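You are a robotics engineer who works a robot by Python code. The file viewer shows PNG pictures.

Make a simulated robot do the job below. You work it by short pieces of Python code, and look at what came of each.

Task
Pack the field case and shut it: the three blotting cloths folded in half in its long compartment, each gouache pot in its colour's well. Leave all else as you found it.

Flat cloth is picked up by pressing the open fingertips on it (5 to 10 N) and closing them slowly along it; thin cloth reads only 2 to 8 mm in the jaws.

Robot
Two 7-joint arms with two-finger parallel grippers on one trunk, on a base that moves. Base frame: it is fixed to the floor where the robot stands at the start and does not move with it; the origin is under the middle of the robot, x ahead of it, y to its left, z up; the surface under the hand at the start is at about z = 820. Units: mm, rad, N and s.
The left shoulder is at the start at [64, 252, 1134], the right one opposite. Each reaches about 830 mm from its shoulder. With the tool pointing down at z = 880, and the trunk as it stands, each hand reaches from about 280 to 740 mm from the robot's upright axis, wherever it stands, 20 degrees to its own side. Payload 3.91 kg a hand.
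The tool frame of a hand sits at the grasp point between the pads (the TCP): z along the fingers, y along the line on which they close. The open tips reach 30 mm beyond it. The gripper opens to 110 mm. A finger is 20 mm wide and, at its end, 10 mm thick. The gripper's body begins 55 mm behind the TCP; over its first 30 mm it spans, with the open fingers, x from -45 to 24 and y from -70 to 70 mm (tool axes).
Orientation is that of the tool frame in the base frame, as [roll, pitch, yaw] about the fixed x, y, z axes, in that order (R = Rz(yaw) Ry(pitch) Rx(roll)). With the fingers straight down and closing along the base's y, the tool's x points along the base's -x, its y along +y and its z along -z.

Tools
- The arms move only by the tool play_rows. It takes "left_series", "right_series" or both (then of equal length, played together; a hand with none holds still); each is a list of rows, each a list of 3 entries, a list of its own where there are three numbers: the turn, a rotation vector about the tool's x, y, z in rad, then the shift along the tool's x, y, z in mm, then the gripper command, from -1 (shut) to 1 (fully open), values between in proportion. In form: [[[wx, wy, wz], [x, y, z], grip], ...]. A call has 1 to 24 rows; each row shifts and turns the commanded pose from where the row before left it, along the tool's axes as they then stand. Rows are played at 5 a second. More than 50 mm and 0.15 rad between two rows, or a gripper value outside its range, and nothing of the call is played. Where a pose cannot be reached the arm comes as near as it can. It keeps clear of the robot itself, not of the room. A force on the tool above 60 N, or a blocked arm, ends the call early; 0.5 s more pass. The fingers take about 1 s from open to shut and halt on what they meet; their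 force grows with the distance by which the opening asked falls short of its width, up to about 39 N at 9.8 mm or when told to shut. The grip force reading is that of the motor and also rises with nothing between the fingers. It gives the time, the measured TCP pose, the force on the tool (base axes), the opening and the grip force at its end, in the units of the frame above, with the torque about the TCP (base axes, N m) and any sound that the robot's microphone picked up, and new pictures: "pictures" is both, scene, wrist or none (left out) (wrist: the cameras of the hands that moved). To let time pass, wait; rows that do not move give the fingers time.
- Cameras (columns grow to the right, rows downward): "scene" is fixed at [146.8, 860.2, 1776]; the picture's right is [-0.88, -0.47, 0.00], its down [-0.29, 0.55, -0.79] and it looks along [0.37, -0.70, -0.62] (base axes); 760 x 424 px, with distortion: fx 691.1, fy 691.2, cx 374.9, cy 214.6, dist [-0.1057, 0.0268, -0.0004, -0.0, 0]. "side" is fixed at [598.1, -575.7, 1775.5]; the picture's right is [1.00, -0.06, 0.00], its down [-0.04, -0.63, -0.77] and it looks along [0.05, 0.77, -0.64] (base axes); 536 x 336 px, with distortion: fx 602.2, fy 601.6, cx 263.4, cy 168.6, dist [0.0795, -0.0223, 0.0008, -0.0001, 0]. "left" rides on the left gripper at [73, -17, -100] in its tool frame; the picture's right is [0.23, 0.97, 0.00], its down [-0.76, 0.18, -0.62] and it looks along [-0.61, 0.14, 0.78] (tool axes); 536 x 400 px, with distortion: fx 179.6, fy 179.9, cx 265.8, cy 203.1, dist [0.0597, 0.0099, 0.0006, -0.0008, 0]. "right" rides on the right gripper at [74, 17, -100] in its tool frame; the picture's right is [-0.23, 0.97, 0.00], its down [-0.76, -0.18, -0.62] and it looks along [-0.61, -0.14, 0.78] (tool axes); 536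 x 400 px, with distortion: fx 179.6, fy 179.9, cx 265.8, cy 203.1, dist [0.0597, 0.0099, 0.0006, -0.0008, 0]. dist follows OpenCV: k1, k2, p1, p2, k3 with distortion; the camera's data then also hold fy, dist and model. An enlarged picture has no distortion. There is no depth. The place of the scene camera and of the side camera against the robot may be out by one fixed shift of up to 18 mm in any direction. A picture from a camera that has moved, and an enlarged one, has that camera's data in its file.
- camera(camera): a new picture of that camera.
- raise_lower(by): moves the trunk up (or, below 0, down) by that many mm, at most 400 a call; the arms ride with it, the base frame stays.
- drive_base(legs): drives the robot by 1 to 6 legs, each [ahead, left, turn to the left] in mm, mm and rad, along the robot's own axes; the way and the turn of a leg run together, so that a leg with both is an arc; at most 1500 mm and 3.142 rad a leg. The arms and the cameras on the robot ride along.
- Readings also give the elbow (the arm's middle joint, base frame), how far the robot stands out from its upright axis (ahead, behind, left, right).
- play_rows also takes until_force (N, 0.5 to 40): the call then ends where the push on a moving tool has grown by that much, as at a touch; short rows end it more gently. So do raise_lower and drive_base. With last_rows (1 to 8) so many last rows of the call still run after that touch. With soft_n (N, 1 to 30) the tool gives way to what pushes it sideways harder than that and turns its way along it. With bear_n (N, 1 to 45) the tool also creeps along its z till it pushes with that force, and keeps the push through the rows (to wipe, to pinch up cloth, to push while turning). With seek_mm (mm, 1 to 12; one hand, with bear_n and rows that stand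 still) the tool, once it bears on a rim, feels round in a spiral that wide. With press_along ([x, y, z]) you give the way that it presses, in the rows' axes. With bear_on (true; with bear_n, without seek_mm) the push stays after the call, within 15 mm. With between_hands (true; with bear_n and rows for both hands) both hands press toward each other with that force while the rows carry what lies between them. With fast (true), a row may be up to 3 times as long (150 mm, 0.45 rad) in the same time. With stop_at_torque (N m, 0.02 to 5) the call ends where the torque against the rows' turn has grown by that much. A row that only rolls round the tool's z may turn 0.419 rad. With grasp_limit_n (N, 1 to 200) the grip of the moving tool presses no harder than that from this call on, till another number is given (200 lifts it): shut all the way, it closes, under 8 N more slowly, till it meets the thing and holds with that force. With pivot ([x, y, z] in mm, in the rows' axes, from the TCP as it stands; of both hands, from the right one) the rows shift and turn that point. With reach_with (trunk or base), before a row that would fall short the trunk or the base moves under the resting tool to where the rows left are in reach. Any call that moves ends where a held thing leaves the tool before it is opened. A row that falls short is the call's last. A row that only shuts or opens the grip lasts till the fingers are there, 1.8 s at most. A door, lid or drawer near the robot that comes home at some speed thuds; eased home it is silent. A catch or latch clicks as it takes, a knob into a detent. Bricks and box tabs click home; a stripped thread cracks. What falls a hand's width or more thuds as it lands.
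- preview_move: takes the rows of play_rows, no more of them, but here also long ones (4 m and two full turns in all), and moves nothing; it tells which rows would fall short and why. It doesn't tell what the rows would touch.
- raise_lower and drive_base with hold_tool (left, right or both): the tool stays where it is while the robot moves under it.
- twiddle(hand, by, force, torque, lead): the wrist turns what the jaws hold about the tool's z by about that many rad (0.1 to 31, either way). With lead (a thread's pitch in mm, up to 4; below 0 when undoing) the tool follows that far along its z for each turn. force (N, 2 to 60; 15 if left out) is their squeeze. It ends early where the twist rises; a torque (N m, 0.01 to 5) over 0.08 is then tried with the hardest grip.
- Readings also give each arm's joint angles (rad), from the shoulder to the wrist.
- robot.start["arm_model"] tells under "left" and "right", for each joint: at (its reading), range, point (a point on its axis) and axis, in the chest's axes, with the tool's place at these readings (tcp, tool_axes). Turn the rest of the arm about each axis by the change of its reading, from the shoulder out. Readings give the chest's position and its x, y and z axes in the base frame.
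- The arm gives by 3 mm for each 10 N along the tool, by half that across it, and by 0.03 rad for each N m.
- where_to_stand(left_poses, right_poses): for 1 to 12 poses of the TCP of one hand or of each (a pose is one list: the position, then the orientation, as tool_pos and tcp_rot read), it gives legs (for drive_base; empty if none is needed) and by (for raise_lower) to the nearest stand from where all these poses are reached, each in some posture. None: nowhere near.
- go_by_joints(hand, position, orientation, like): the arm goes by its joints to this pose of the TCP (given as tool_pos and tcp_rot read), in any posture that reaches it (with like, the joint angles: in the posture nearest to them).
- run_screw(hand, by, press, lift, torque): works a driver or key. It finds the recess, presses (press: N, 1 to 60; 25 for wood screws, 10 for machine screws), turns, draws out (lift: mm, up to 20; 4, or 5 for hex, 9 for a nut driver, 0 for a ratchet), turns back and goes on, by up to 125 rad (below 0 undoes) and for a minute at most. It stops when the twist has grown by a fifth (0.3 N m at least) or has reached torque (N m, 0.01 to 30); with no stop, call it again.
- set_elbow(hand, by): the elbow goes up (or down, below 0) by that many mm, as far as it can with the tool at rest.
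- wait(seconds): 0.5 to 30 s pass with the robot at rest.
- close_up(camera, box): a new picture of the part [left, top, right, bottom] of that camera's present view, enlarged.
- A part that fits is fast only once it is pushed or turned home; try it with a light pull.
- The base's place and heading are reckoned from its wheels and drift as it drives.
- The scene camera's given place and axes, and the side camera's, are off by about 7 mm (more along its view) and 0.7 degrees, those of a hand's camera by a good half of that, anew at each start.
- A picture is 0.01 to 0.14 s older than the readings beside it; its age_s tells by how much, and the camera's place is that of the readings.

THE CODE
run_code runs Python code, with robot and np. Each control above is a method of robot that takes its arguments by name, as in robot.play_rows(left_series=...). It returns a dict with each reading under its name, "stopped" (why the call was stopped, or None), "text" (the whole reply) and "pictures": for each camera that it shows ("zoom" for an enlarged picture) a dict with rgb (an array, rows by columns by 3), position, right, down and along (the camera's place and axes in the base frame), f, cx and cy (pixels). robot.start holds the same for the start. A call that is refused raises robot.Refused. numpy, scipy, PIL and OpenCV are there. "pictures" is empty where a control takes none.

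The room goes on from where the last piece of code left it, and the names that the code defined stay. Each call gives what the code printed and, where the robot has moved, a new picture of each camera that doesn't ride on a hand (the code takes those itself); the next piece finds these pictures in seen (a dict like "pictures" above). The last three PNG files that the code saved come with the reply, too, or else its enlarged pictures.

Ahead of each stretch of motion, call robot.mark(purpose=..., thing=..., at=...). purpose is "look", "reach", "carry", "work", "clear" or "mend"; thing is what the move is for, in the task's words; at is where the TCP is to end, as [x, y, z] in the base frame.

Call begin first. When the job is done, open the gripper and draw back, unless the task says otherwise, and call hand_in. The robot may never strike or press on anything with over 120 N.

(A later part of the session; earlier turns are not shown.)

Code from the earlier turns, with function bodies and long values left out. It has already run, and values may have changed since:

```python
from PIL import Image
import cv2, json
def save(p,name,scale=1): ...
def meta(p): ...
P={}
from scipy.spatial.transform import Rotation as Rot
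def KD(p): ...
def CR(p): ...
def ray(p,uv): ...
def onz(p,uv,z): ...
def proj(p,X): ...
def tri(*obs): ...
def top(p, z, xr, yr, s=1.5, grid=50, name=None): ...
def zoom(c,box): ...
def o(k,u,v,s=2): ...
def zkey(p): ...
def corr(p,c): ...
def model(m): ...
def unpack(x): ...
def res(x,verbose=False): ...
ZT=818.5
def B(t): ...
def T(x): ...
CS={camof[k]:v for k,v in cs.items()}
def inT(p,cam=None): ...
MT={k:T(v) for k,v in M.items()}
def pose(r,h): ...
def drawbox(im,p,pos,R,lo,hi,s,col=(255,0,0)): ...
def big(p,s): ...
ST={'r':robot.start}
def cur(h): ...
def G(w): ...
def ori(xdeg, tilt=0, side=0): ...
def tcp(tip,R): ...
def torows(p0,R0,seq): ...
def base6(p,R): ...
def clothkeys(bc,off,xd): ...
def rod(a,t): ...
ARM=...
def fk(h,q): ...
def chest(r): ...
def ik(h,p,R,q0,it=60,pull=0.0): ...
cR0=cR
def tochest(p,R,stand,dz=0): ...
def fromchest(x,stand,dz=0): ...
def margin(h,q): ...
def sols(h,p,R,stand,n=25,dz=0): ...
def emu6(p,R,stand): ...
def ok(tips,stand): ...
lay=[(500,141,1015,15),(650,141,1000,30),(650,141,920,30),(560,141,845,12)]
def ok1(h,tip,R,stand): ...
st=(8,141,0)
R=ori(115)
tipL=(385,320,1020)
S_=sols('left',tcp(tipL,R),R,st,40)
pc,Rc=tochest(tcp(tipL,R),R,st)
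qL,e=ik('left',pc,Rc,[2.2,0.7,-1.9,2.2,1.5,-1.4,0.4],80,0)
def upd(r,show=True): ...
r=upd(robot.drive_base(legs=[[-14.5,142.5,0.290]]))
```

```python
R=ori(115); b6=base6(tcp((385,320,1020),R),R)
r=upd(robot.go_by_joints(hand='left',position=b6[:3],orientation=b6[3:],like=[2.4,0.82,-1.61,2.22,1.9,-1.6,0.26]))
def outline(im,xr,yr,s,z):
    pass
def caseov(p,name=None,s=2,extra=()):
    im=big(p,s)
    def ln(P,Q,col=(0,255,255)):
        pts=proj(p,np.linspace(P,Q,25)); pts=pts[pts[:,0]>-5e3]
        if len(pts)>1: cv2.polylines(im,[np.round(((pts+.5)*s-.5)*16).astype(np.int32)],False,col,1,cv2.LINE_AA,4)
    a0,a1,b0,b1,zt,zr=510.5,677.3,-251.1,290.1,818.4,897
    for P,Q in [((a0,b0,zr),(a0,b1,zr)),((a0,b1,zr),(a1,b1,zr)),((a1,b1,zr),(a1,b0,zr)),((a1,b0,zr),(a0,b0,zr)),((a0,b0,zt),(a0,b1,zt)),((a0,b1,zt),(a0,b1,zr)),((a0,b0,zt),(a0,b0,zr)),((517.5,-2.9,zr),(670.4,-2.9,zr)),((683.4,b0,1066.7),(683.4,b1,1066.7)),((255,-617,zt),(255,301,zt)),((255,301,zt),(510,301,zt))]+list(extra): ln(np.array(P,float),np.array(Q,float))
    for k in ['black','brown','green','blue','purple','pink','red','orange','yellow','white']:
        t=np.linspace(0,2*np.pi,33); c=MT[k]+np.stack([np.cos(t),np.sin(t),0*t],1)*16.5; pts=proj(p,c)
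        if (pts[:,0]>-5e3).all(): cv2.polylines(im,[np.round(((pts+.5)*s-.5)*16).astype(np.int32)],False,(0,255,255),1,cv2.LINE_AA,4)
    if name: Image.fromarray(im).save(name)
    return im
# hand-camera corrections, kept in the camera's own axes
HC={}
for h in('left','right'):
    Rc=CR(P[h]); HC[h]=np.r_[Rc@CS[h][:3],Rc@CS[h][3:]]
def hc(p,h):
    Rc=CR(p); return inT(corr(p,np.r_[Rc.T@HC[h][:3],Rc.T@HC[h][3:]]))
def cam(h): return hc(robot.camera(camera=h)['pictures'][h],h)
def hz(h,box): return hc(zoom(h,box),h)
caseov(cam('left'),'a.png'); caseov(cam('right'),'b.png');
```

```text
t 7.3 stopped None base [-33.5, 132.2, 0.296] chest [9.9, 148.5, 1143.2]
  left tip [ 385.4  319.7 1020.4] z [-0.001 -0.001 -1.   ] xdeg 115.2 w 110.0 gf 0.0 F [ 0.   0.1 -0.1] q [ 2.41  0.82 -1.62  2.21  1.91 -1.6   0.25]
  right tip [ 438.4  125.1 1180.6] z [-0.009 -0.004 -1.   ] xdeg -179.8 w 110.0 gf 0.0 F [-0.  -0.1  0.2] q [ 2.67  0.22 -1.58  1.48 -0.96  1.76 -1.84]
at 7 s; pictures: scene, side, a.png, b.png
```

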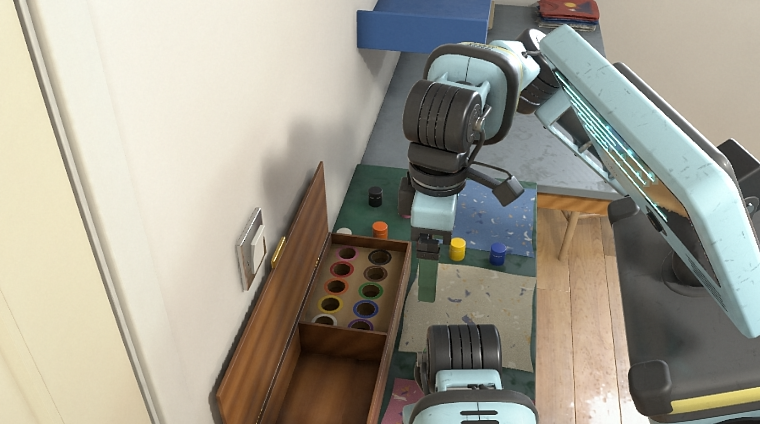

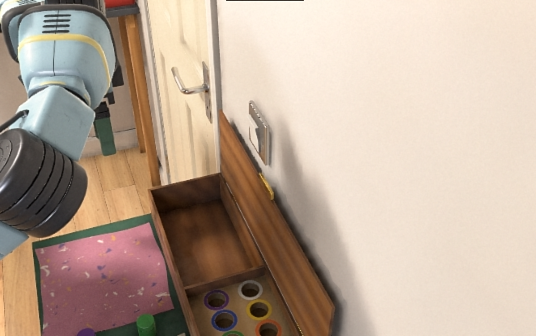

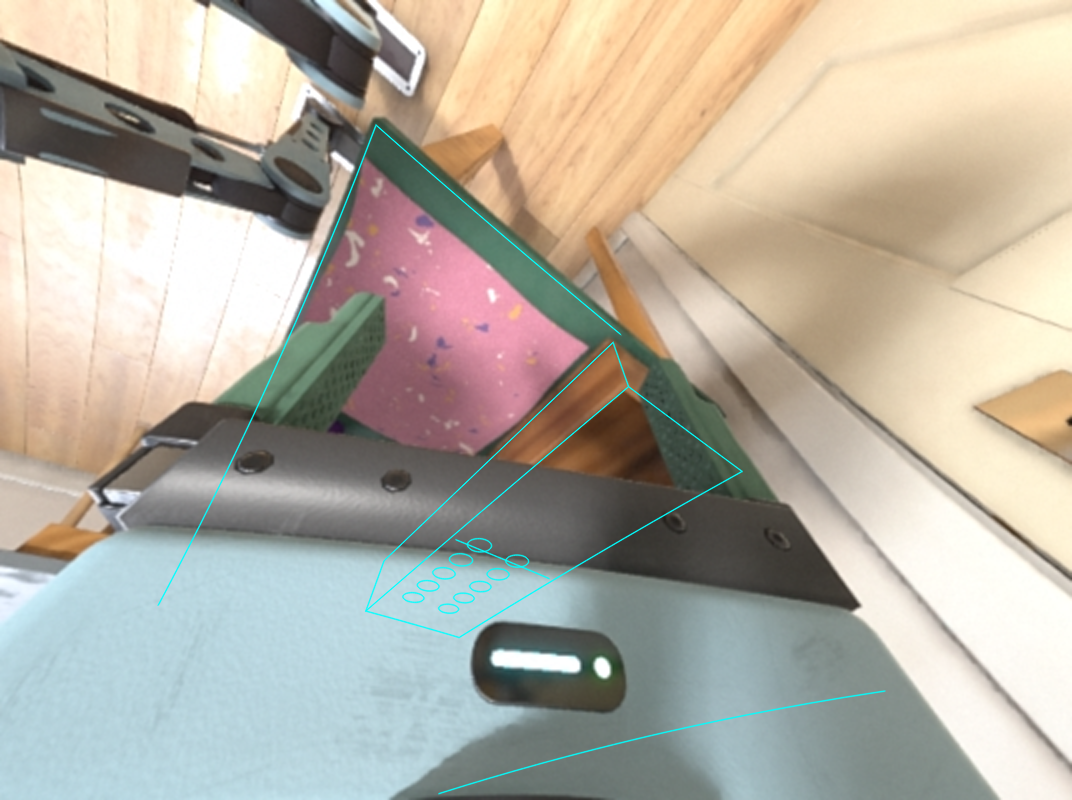

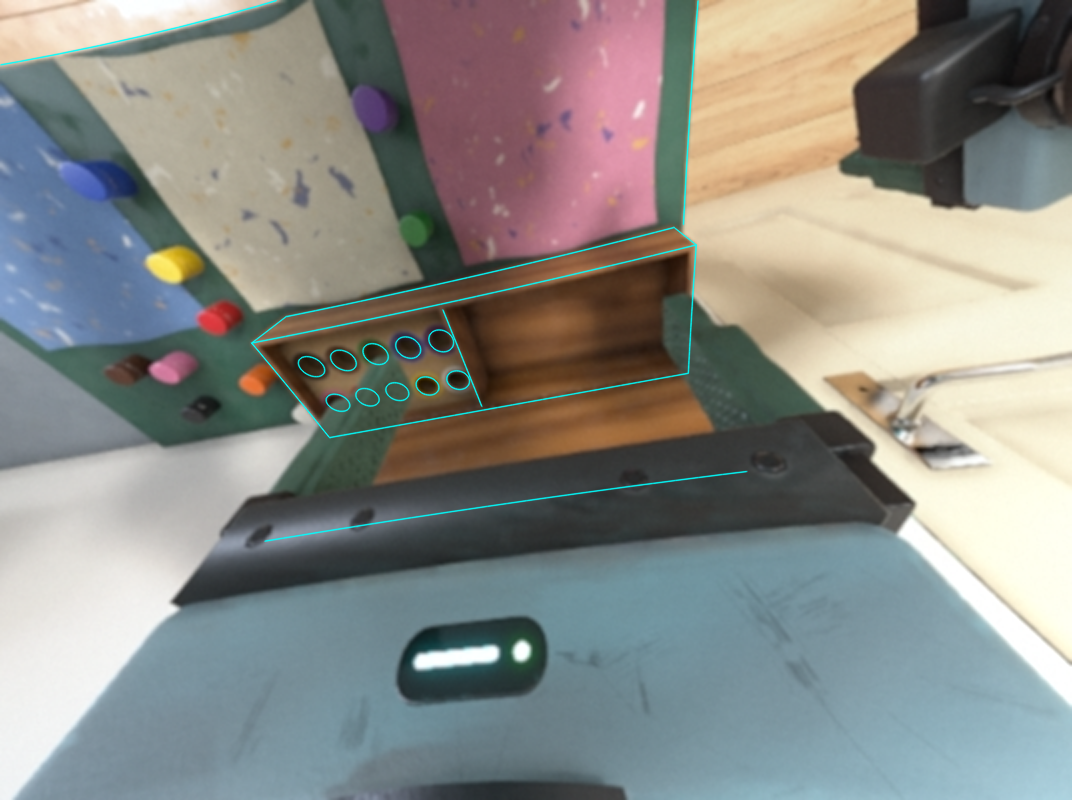

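```python
ZRb=hz('right',[20,20,260,230]); ZLb=hz('left',[130,40,340,240]); ZSb=inT(zoom('scene',[320,170,540,292]),'scene')
top(ZLb,ZT+2,(220,600),(-50,350),2,name='a.png')
top(ZRb,ZT+38,(280,720),(-620,50),2,name='b.png')
top(ZSb,ZT+38,(280,720),(-620,50),2,name='c.png');
```

```text
at 7 s; pictures: a.png, b.png, c.png
```

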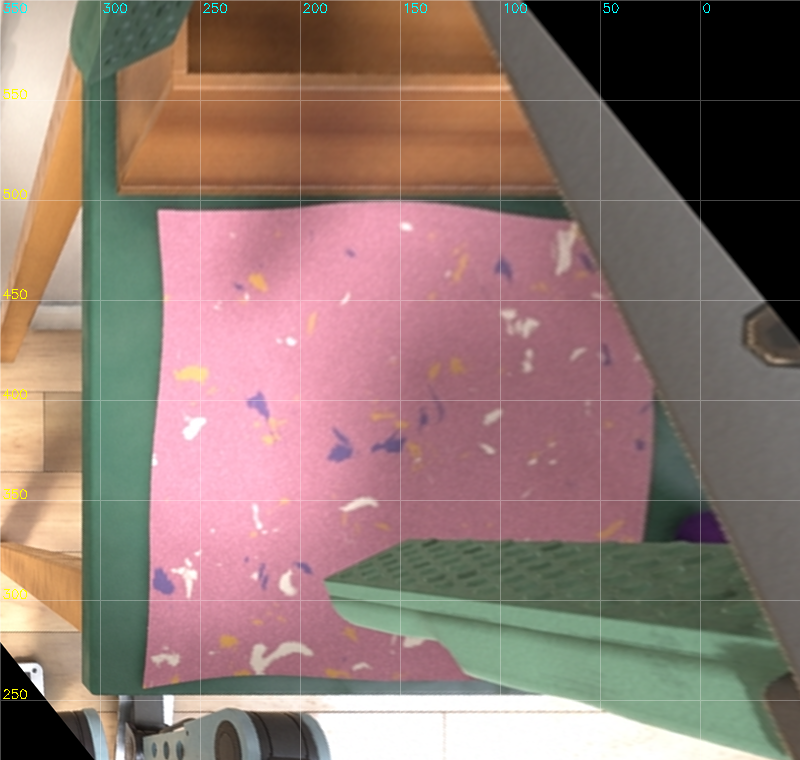

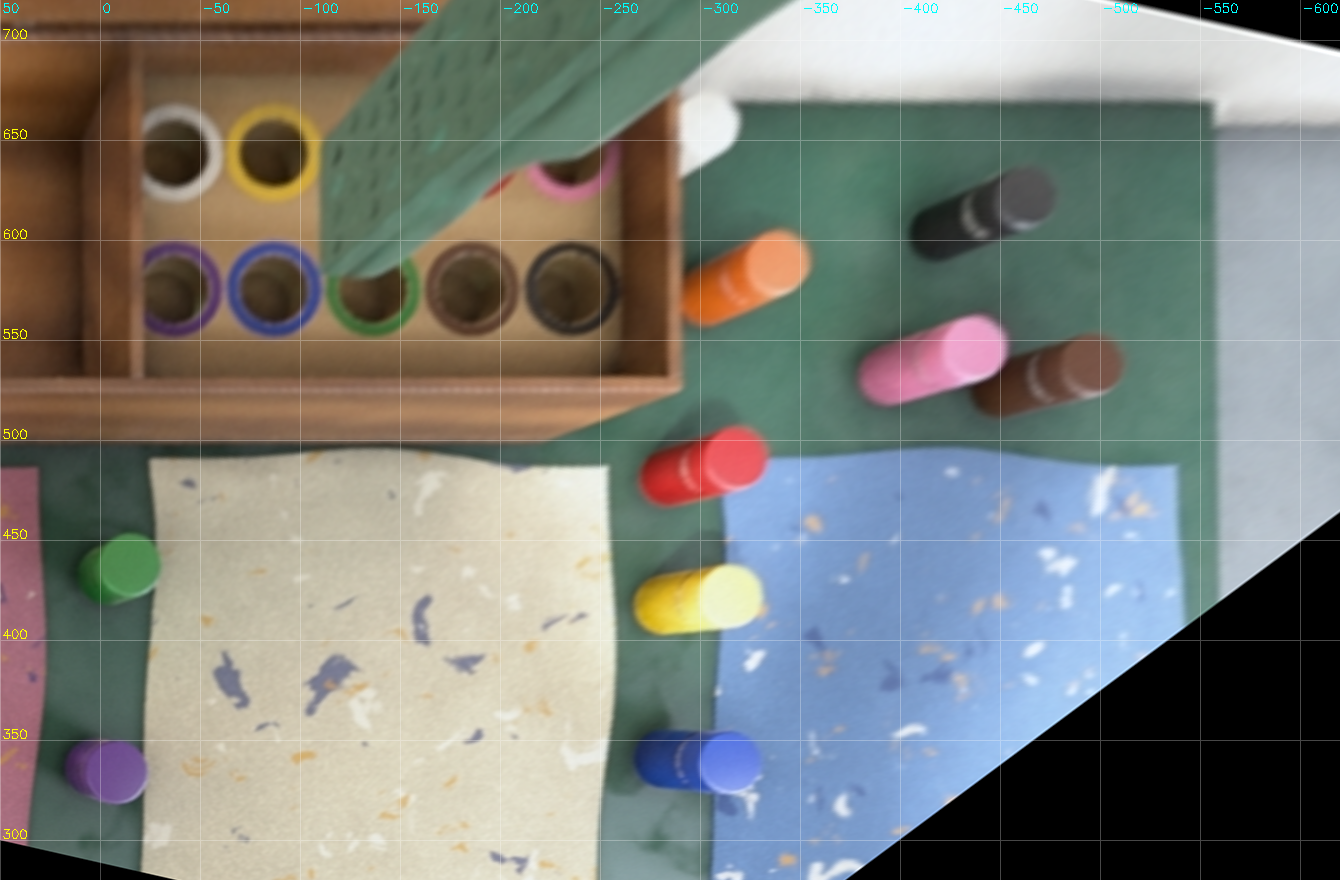

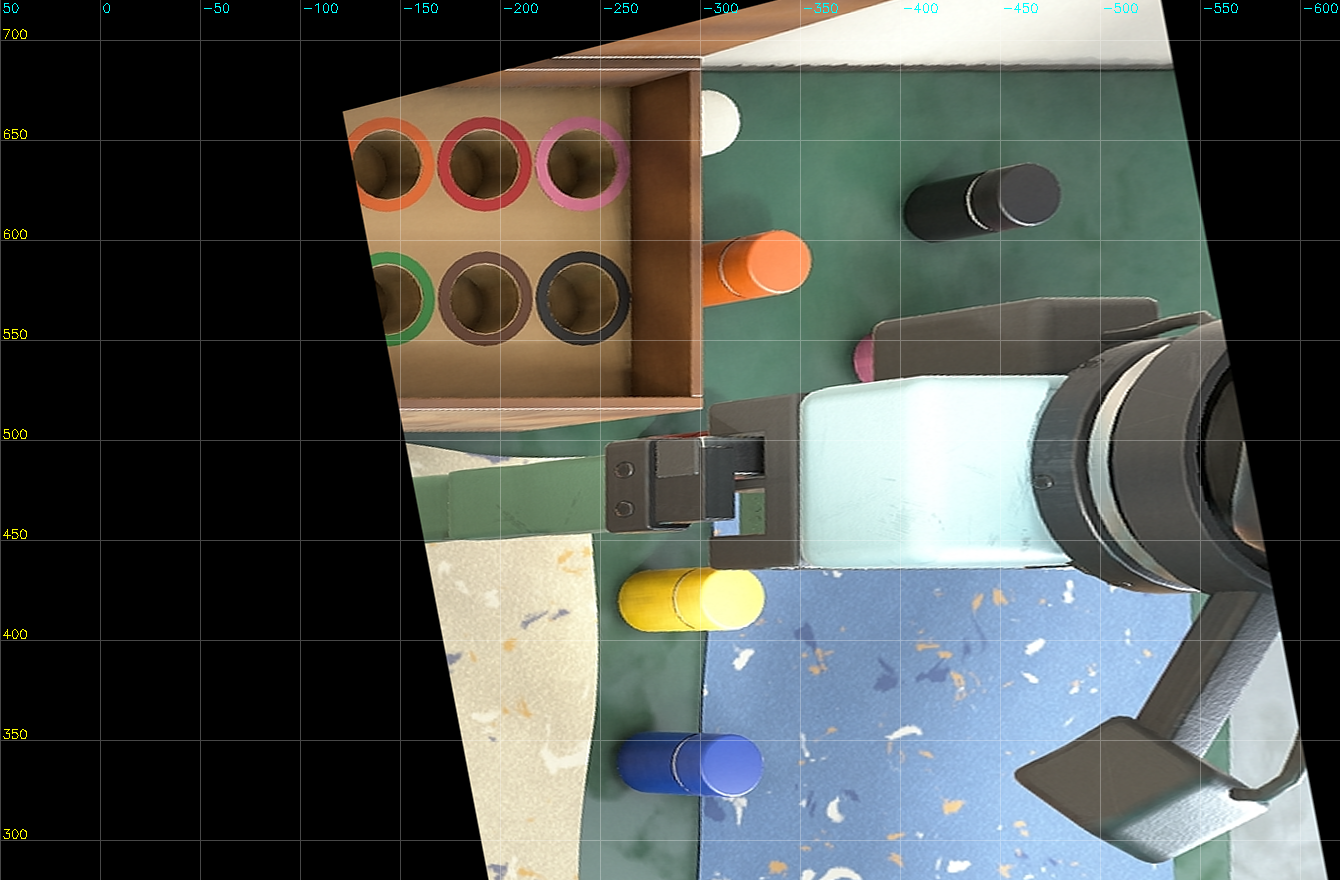

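```python
from scipy.interpolate import PchipInterpolator
POT=dict(white=(659,-304),orange=(589,-339),black=(622,-463),pink=(546,-437),brown=(537,-495),red=(491,-317),yellow=(421,-315),blue=(338,-315),green=(437,-15),purple=(334,-8))
W={'left':110,'right':110}
def plan(keys,v=40,w=0.13,ease=(True,True),nmin=2):
    # keys: {hand:[(tip,R,width),...]}, same count for each hand; smooth path through them from where the hands stand
    n=len(next(iter(keys.values()))); D={}
    for h,K in keys.items():
        p,R=cur(h); tips=np.array([p+30*R[:,2]]+[k[0] for k in K],float); Rs=[R]+[k[1] for k in K]
        mid=Rot.from_matrix(Rs).mean().as_matrix()
        D[h]=(tips,np.array([Rot.from_matrix(Q@mid.T).as_rotvec() for Q in Rs]),np.array([W[h]]+[k[2] for k in K],float),mid)
    seg=np.max([np.maximum(np.linalg.norm(np.diff(d[0],axis=0),axis=1)/v,np.linalg.norm(np.diff(d[1],axis=0),axis=1)/w) for d in D.values()],0)+1e-3
    s=np.r_[0,np.cumsum(seg)]; N=max(nmin,int(np.ceil(s[-1])))
    while True:
        wt=np.ones(N)
        if N>=4:
            if ease[0]: wt[0]=.45; wt[1]=.85
            if ease[1]: wt[-1]=.35; wt[-2]=.75
        u=np.cumsum(wt)/wt.sum()*s[-1]; out={}; good=True
        for h,(tips,rv,ws,mid) in D.items():
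            tp=PchipInterpolator(s,tips)(u); rr=PchipInterpolator(s,rv)(u); ww=np.interp(u,s,ws)
            seq=[]
            for i in range(N):
                Q=Rot.from_rotvec(rr[i]).as_matrix()@mid; seq.append((tcp(tp[i],Q),Q,ww[i]))
            rows=torows(*cur(h),seq); out[h]=rows
            if max(np.linalg.norm(x[1]) for x in rows)>min(49,v*1.2) or max(np.linalg.norm(x[0]) for x in rows)>min(.148,w*1.14): good=False
        if good: return out
        N+=1
def prev(rows):
    n=len(next(iter(rows.values())))
    if n>24:
        k=int(np.ceil(n/24)); o={}
        for h,rs in rows.items():
            p=np.zeros(3);R=np.eye(3);seq=[]
            for i,x in enumerate(rs):
                p=p+R@np.array(x[1]);R=R@Rot.from_rotvec(x[0]).as_matrix()
                if i%k==k-1 or i==n-1: seq.append((p,R,(x[2]+1)*55))
            o[h]=torows(np.zeros(3),np.eye(3),seq)
        rows=o
    return robot.preview_move(**{h+'_series':x for h,x in rows.items()})['text']
def play(rows,show=True,**kw):
    n=len(next(iter(rows.values())))
    for i in range(0,n,24):
        r=robot.play_rows(**{h+'_series':x[i:i+24] for h,x in rows.items()},**kw)
        for h,x in rows.items(): W[h]=(x[i:i+24][-1][2]+1)*55
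        upd(r,show and (i+24>=n or bool(r['stopped'])))
        if r['stopped']: 
            if not show: print('STOPPED',r['stopped'])
            break
    return r
def go(keys,v=40,w=0.13,ease=(True,True),show=True,**kw):
    rows=plan(keys,v,w,ease); t=prev(rows)
    if 'short' in t: print('NOT PLAYED:',t); raise RuntimeError('preview')
    return play(rows,show,**kw)
R=ori(90)
keys={'left':[((380,262,950),ori(98),70),((378,236,870),R,46)],'right':[((385,55,960),ori(100),60),((381,58,870),R,46)]}
rows=plan(keys); print(len(rows['left']),prev(rows))
# whole job from there
def pv(keys):
    return robot.preview_move(**{h+'_series':torows(*cur(h),[(tcp(t,Q),Q,w_) for t,Q,w_ in K]) for h,K in keys.items()})['text']
path=[(381,147,820,0),(381,147,900,0),(381,147,960,0),(440,145,1005,12),(540,141,1010,25),(640,141,985,30),(652,141,925,30),(610,141,890,22),(575,141,860,14),(560,141,840,10),(560,141,950,5)]
k2={h:keys[h]+[((a,b+o_,z),ori(90,t),0) for a,b,z,t in path] for h,o_ in(('left',88),('right',-88))}
print(pv(k2))
```

```text
16 every row is in reach
every row is in reach
at 7 s; pictures: scene, side
```

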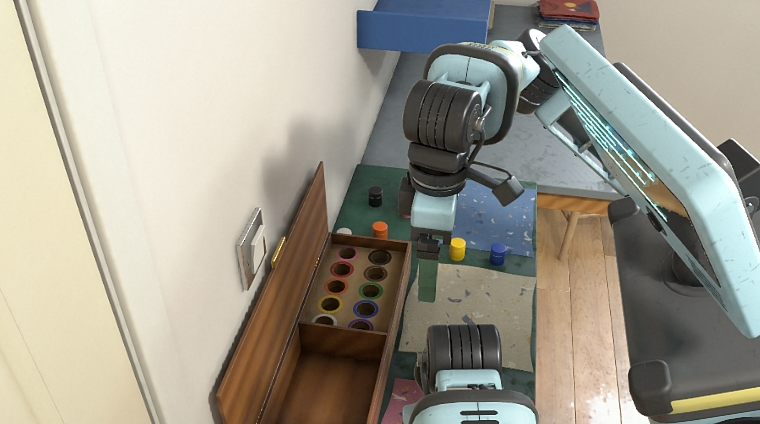

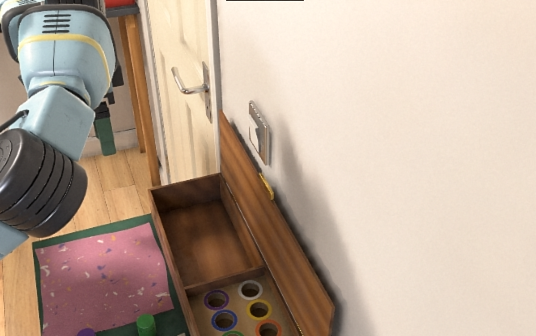

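```python
robot.mark(purpose='reach',thing='pink blotting cloth',at=B((381,236,850)).tolist())
r=play(rows)
pl=cam('left');pr=cam('right')
a=top(pl,ZT+2,(230,560),(-20,320),1.8); b=top(pr,ZT+2,(230,560),(-120,220),1.8)
Image.fromarray(np.hstack([a,b])).save('a.png')
Image.fromarray(np.hstack([caseov(pl,s=1.5),caseov(pr,s=1.5)])).save('b.png')
zd=inT(zoom('side',[0,130,260,336]),'side'); save(zd,'c.png',2)
```

```text
t 11.0 stopped None base [-33.6, 132.3, 0.296] chest [9.4, 148.2, 1145.9]
  left tip [377.7 235.9 869.6] z [ 0.002 -0.002 -1.   ] xdeg 90.0 w 46.4 gf 0.0 F [ 0.1  0.1 -0.2] q [ 2.11  0.54 -1.81  2.18  1.51 -1.37  0.07]
  right tip [381.5  57.9 869.3] z [-0.    -0.002 -1.   ] xdeg 89.8 w 47.7 gf 0.2 F [0.  0.  0.1] q [ 2.4   0.39 -2.1   2.15 -1.48  1.08  0.08]
  > left joints allow a turn about the tool's z of: [2.967, -2.967] | right joints allow a turn about the tool's z of: [2.967, -2.967]
at 11 s; pictures: scene, side, a.png, b.png, c.png
```

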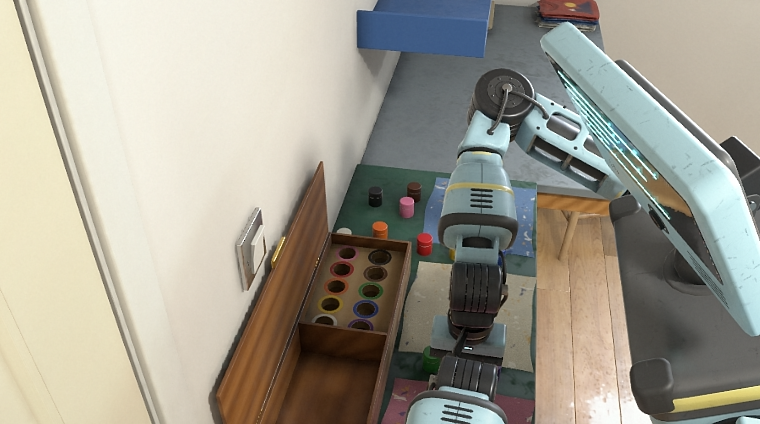

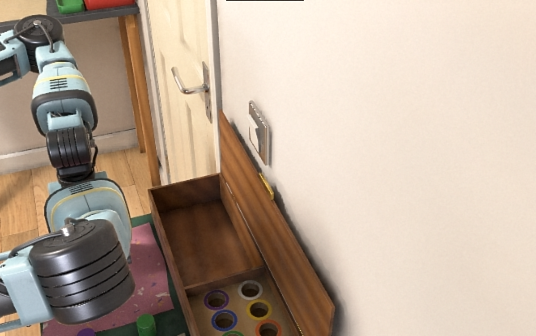

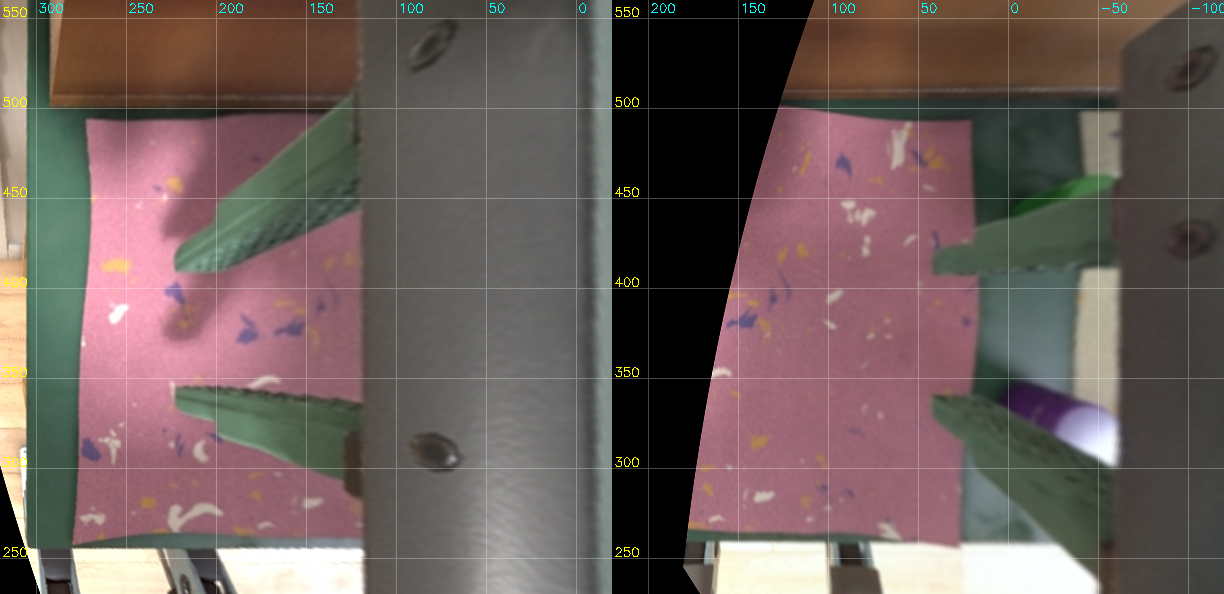

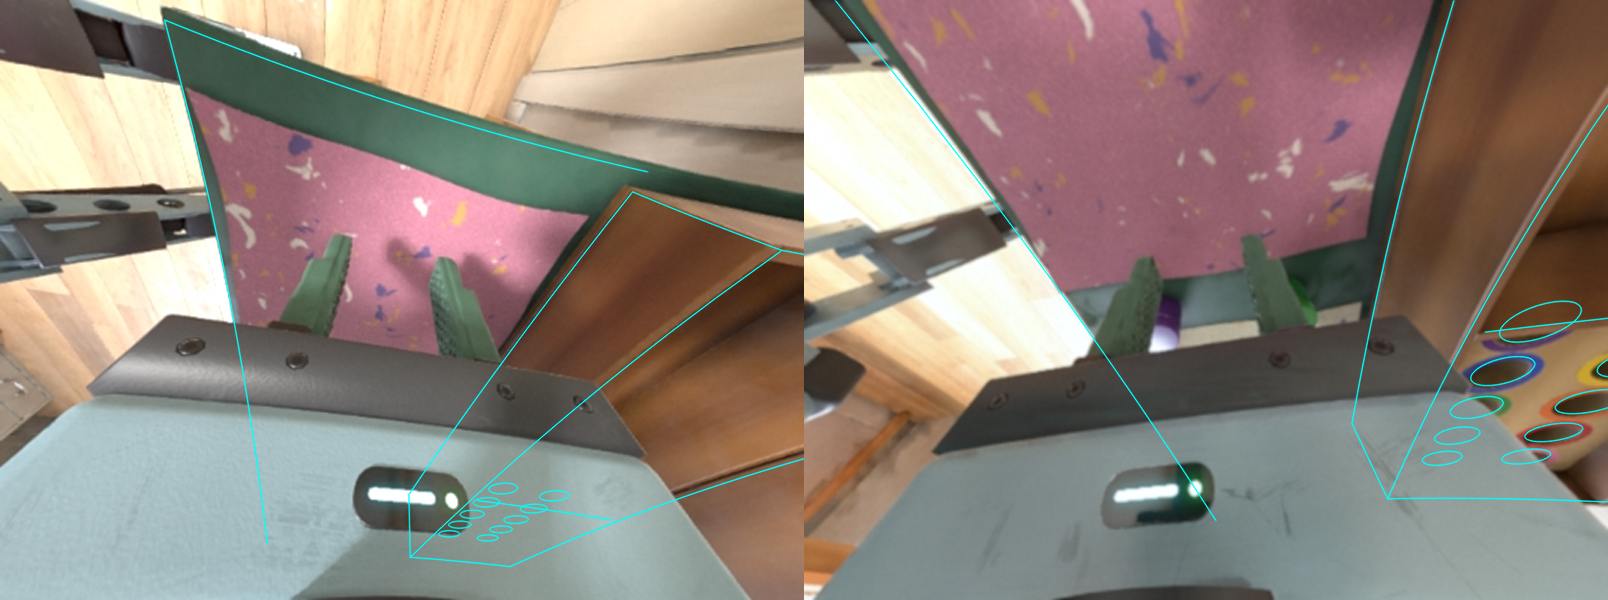

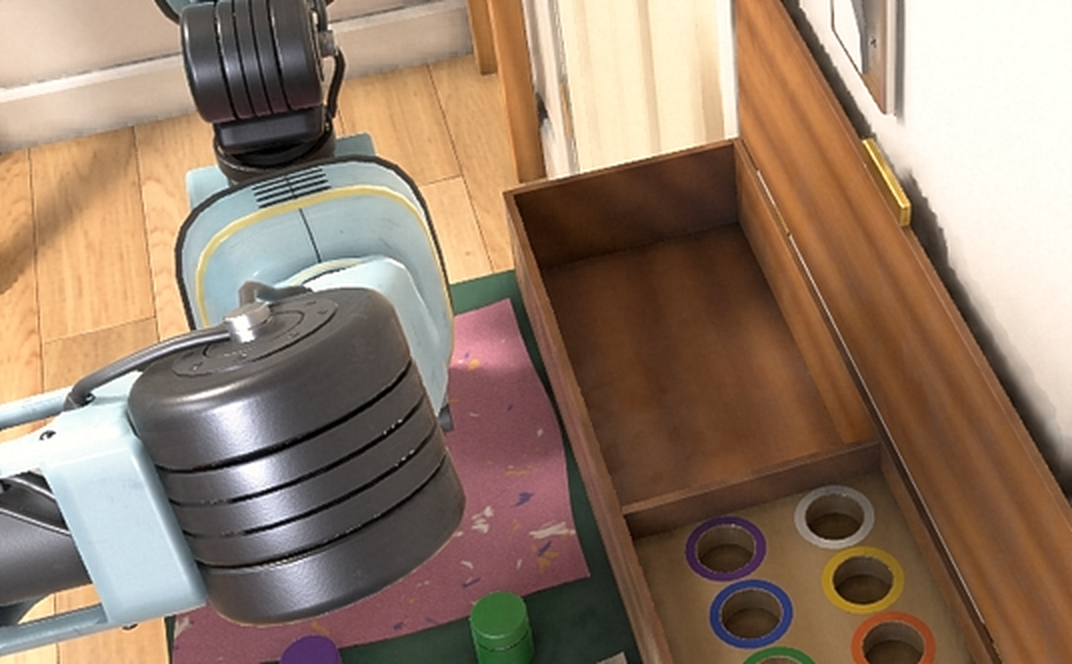

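```python
R=ori(90)
r=go({'left':[((381.7,236,826),R,46)],'right':[((377,58,826),R,46)]},v=22)
still=lambda w,n:[[[0,0,0],[0,0,0],G(w)] for _ in range(n)]
r=play({'left':still(46,3),'right':still(46,3)},bear_n=7)
```

```text
t 12.1 stopped None base [-33.6, 132.3, 0.296] chest [9.6, 148.6, 1144.4]
  left tip [381.2 236.8 825.6] z [ 0.002 -0.002 -1.   ] xdeg 89.9 w 46.4 gf 0.0 F [-0.2 -0.2 -0.4] q [ 2.05  0.52 -1.88  2.14  1.41 -1.31  0.07]
  right tip [376.5  57.9 826.9] z [-0.002 -0.002 -1.   ] xdeg 90.3 w 47.7 gf 0.0 F [0.1 0.3 0. ] q [ 2.33  0.36 -2.16  2.14 -1.6   1.02  0.13]
  > left joints allow a turn about the tool's z of: [2.967, -2.967] | right joints allow a turn about the tool's z of: [2.793, -3.142]
t 13.1 stopped None base [-33.6, 132.3, 0.296] chest [9.3, 148.5, 1144.4]
  left tip [381.1 236.8 820.1] z [ 0.004 -0.002 -1.   ] xdeg 90.0 w 46.2 gf 0.0 F [-1.   1.   5.8] q [ 2.04  0.52 -1.88  2.14  1.39 -1.31  0.07]
  right tip [376.   58.1 819.1] z [-0.002 -0.002 -1.   ] xdeg 90.3 w 47.7 gf 0.2 F [-0.4  0.2  0.2] q [ 2.31  0.35 -2.17  2.13 -1.62  1.01  0.14]
  > left joints allow a turn about the tool's z of: [2.967, -2.967] | right joints allow a turn about the tool's z of: [2.793, -3.142]
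at 13 s; pictures: scene, side
```

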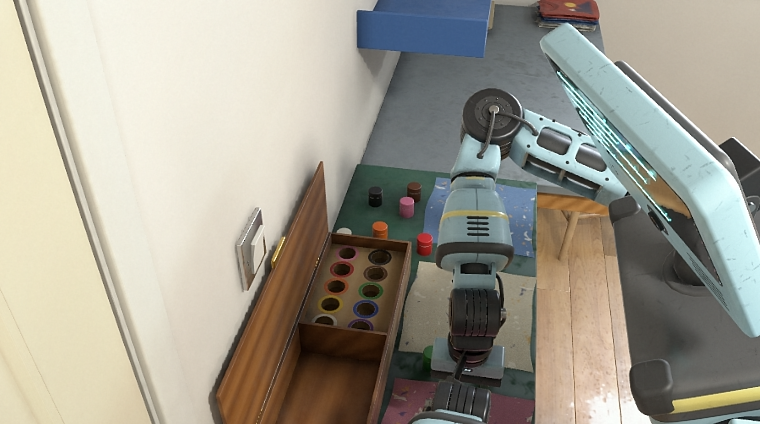

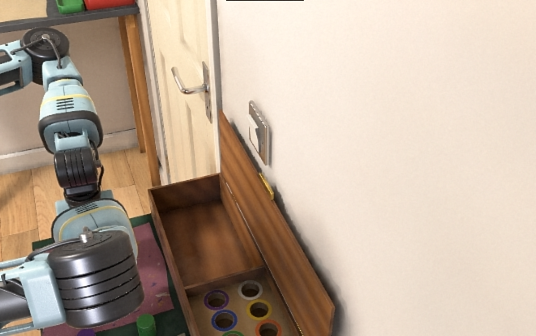

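```python
robot.mark(purpose='work',thing='pink blotting cloth',at=B((381,236,850)).tolist())
r=play({'left':still(46,4),'right':still(46,4)},bear_n=7)
fl,fr_=r['left_ft_force'][2],r['right_ft_force'][2]
if fl>4 and fr_>4:
    cl=[[[0,0,0],[0,0,0],G(w)] for w in (41,36,31,26,21,16,0,0,0)]
    r=play({'left':cl,'right':cl},bear_n=7)
def hands(name='a.png',s=1.5):
    pl=cam('left');pr=cam('right'); Image.fromarray(np.hstack([big(pl,s),big(pr,s)])).save(name); return pl,pr
pl,pr=hands()
```

```text
t 14.1 stopped None base [-33.6, 132.3, 0.296] chest [9.0, 148.3, 1144.3]
  left tip [381.  236.7 820. ] z [ 0.006 -0.002 -1.   ] xdeg 90.0 w 46.4 gf 0.2 F [0.4 1.6 7.7] q [ 2.04  0.52 -1.88  2.14  1.39 -1.31  0.07]
  right tip [375.3  58.4 818.1] z [-0.006 -0.004 -1.   ] xdeg 90.4 w 44.3 gf 2.3 F [-2.2 -1.1  7.9] q [ 2.3   0.35 -2.17  2.12 -1.61  1.01  0.13]
  > left joints allow a turn about the tool's z of: [2.967, -2.967] | right joints allow a turn about the tool's z of: [2.793, -3.142]
t 15.1 stopped stopped in row 1 (right hand): the held thing left the tool; the commanded pose is now the measured one base [-33.5, 132.3, 0.296] chest [9.5, 148.3, 1144.3]
  left tip [382.4 236.7 820.4] z [ 0.008  0.004 -1.   ] xdeg 90.0 w 37.6 gf 0.1 F [-0.3 -0.   0.6] q [ 2.04  0.52 -1.88  2.14  1.39 -1.31  0.07]
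  right tip [375.   58.4 818.1] z [-0.004 -0.004 -1.   ] xdeg 90.4 w 38.8 gf 0.1 F [ 0.2 -0.1  0.3] q [ 2.3   0.35 -2.17  2.13 -1.62  1.02  0.14]
  > left joints allow a turn about the tool's z of: [2.967, -2.967] | right joints allow a turn about the tool's z of: [2.793, -3.142] | stopped in row 1 (right hand): the held thing left the tool; the commanded pose is now the measured one
at 15 s; pictures: scene, side, a.png
```

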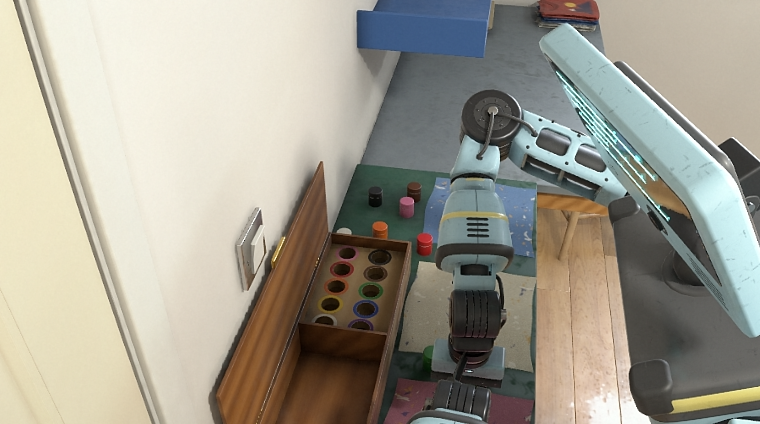

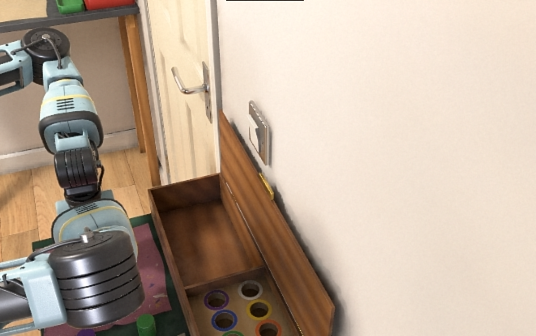

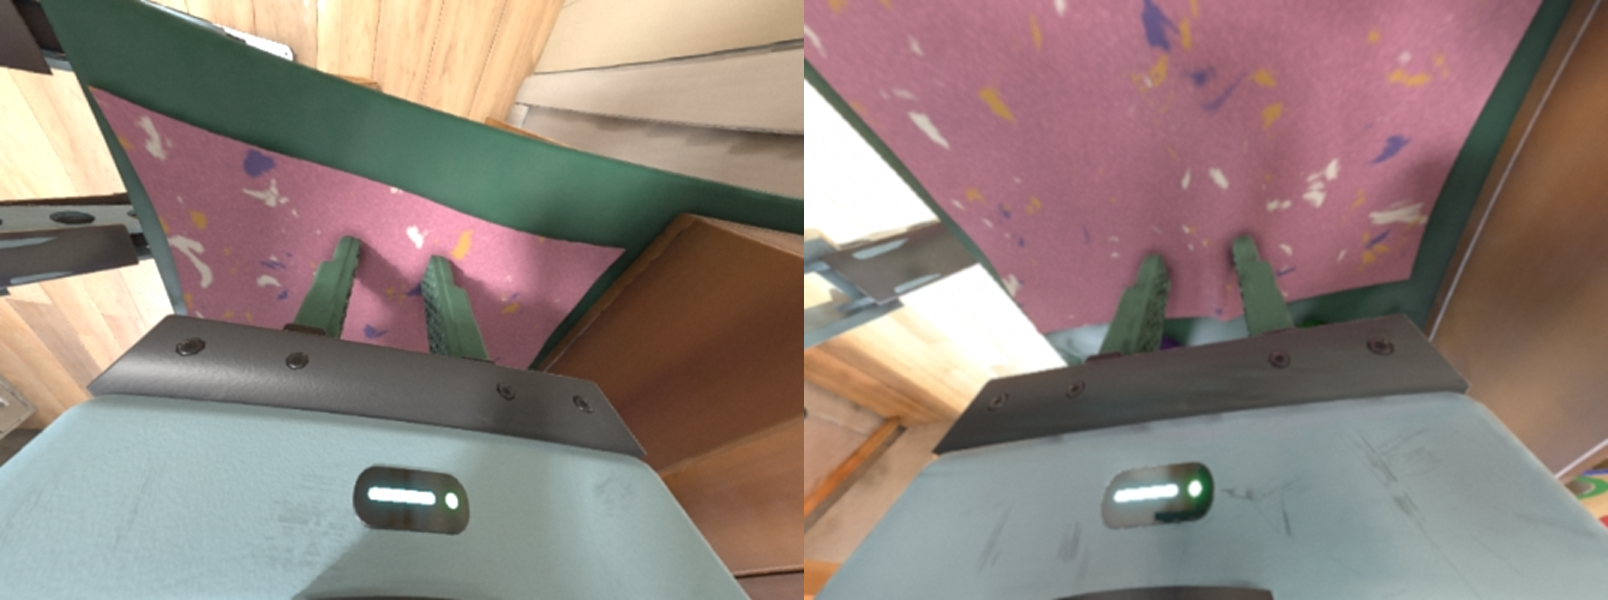

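```python
cl=still(38,4)+[[[0,0,0],[0,0,0],G(w)] for w in (33,28,23,18,13,0,0,0)]
r=play({'left':cl,'right':cl},bear_n=7)
pl,pr=hands()
```

```text
t 27.7 stopped None base [-33.5, 132.3, 0.296] chest [9.2, 148.3, 1144.4]
  left tip [381.7 236.1 820. ] z [ 0.01   0.004 -1.   ] xdeg 90.0 w 4.8 gf 5.8 F [-0.3 -0.2  7.6] q [ 2.04  0.52 -1.88  2.14  1.39 -1.31  0.07]
  right tip [375.6  58.9 818.1] z [-0.004 -0.003 -1.   ] xdeg 90.6 w 2.1 gf 38.9 F [-0.5  2.   4.4] q [ 2.3   0.35 -2.17  2.13 -1.62  1.02  0.14]
  > left joints allow a turn about the tool's z of: [2.967, -2.967] | right joints allow a turn about the tool's z of: [2.793, -3.142]
at 28 s; pictures: scene, side, a.png
```

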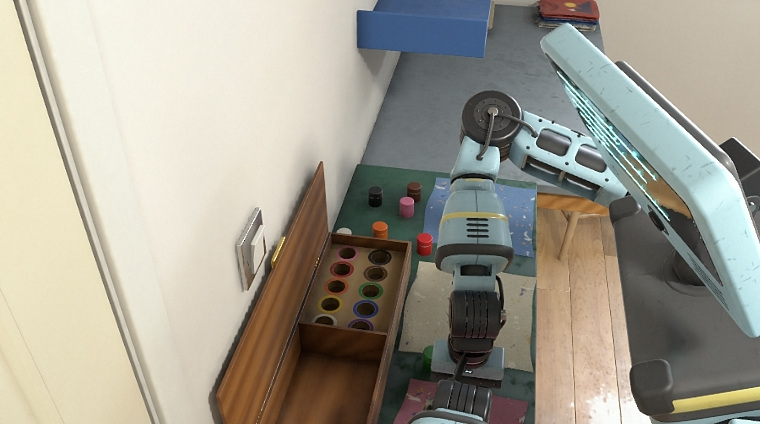

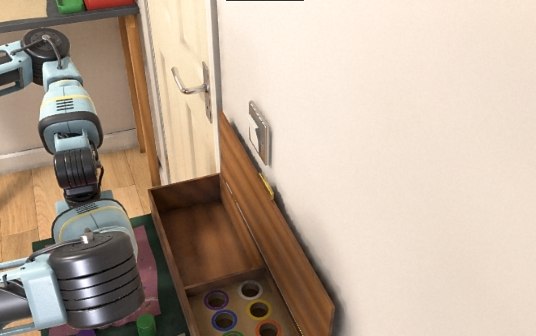

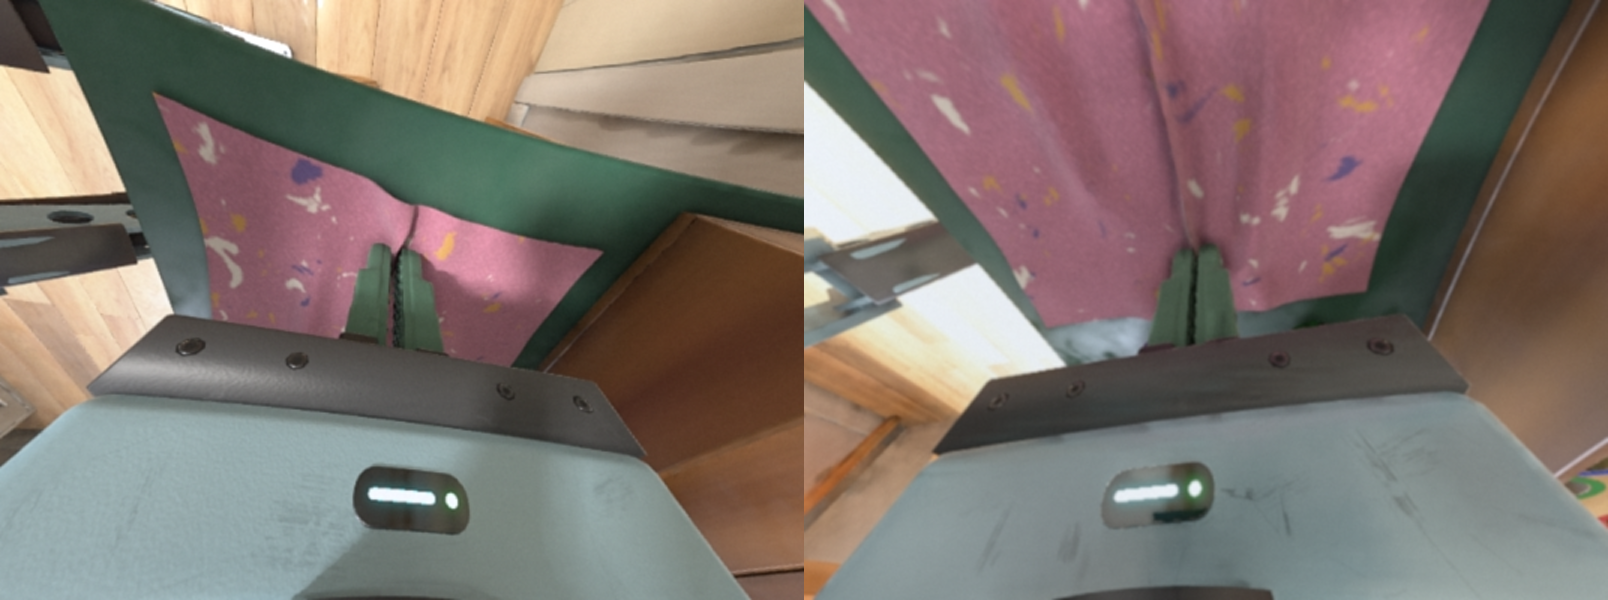

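```python
r=upd(robot.wait(seconds=0.5))
zl=hz('left',[210,110,330,200]); zr=hz('right',[200,110,320,220])
Image.fromarray(np.hstack([big(zl,1.4),big(zr,1.4)])).save('a.png')
pl=cam('left');pr=cam('right')
a=top(pl,821,(230,560),(120,320),2.5); b=top(pr,819,(230,560),(-20,180),2.5)
Image.fromarray(np.hstack([a,b])).save('b.png')
```

```text
t 28.2 stopped None base [-33.5, 132.3, 0.296] chest [9.2, 148.4, 1144.4]
  left tip [381.7 236.1 820. ] z [ 0.01   0.004 -1.   ] xdeg 90.0 w 4.8 gf 5.4 F [-0.3  0.2  7.5] q [ 2.04  0.52 -1.88  2.14  1.39 -1.31  0.07]
  right tip [375.5  58.9 818.1] z [-0.004 -0.003 -1.   ] xdeg 90.6 w 2.1 gf 39.1 F [-0.2  1.7  4.7] q [ 2.3   0.35 -2.17  2.13 -1.62  1.02  0.13]
at 28 s; pictures: scene, side, a.png, b.png
```

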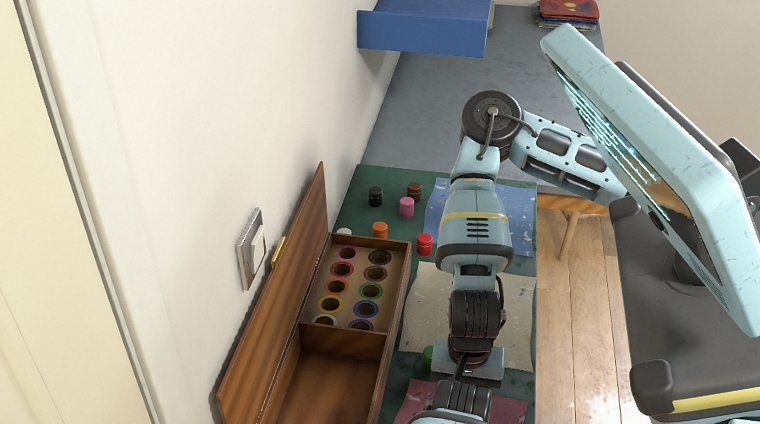

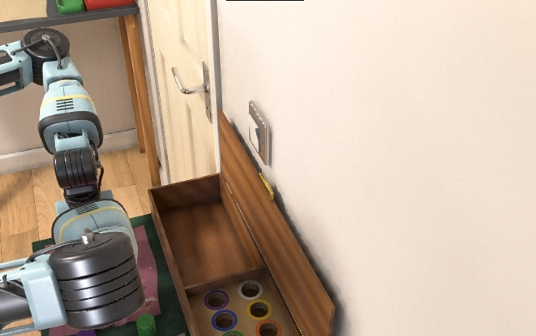

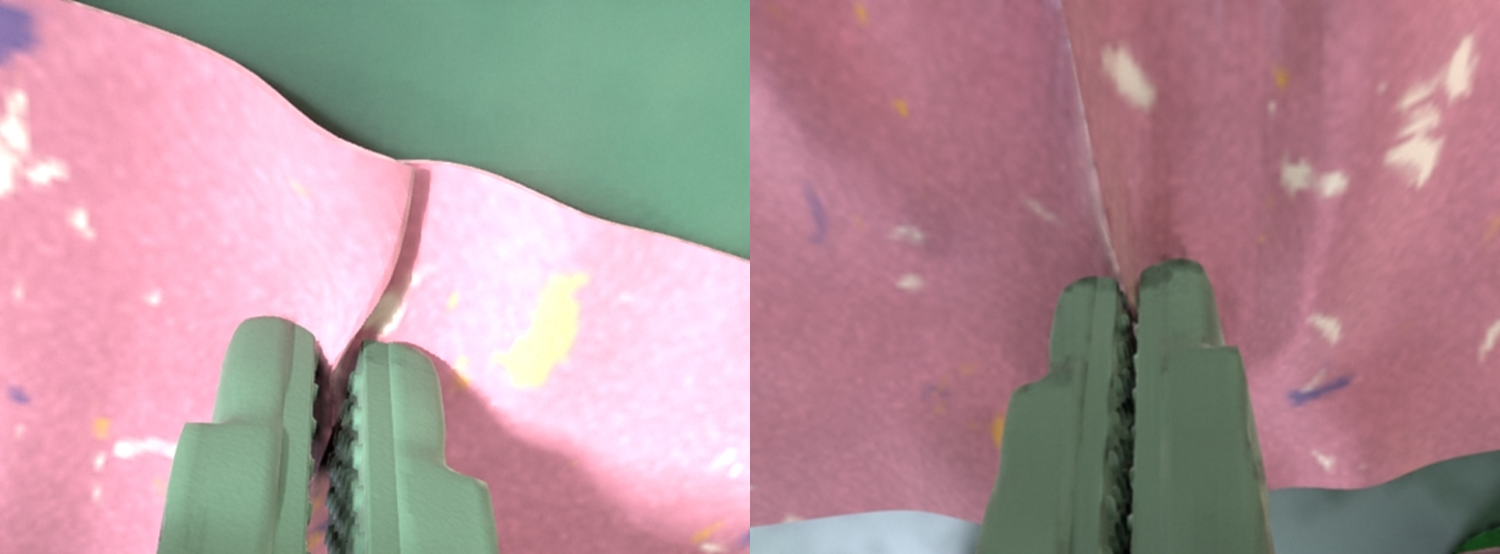

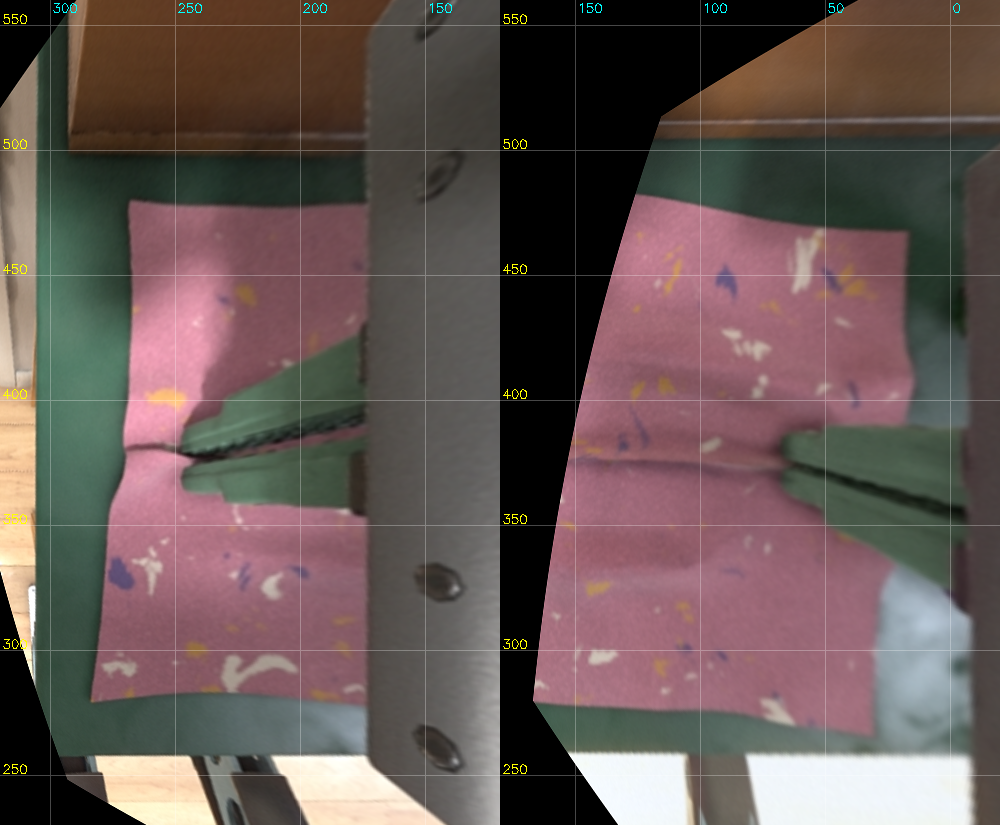

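```python
robot.mark(purpose='work',thing='pink blotting cloth',at=B((381,236,990)).tolist())
rw=[[[0,0,0],[0,0,-0.6],-1],[[0,0,0],[0,0,-0.6],-1],[[0,0,0],[0,0,-0.6],-1]]
r=play({'left':rw,'right':rw})
```

```text
t 29.3 stopped None base [-33.5, 132.3, 0.296] chest [9.5, 148.4, 1144.4]
  left tip [381.8 236.  820.2] z [ 0.01   0.002 -1.   ] xdeg 90.0 w 2.1 gf 39.1 F [-0.2 -0.9  2.5] q [ 2.04  0.52 -1.88  2.14  1.39 -1.31  0.07]
  right tip [375.6  58.7 818.1] z [-0.006 -0.003 -1.   ] xdeg 90.6 w 2.1 gf 39.0 F [-0.3  2.6  2.5] q [ 2.3   0.35 -2.17  2.13 -1.62  1.02  0.13]
  > left joints allow a turn about the tool's z of: [2.967, -2.967] | right joints allow a turn about the tool's z of: [2.793, -3.142]
at 29 s; pictures: scene, side
```

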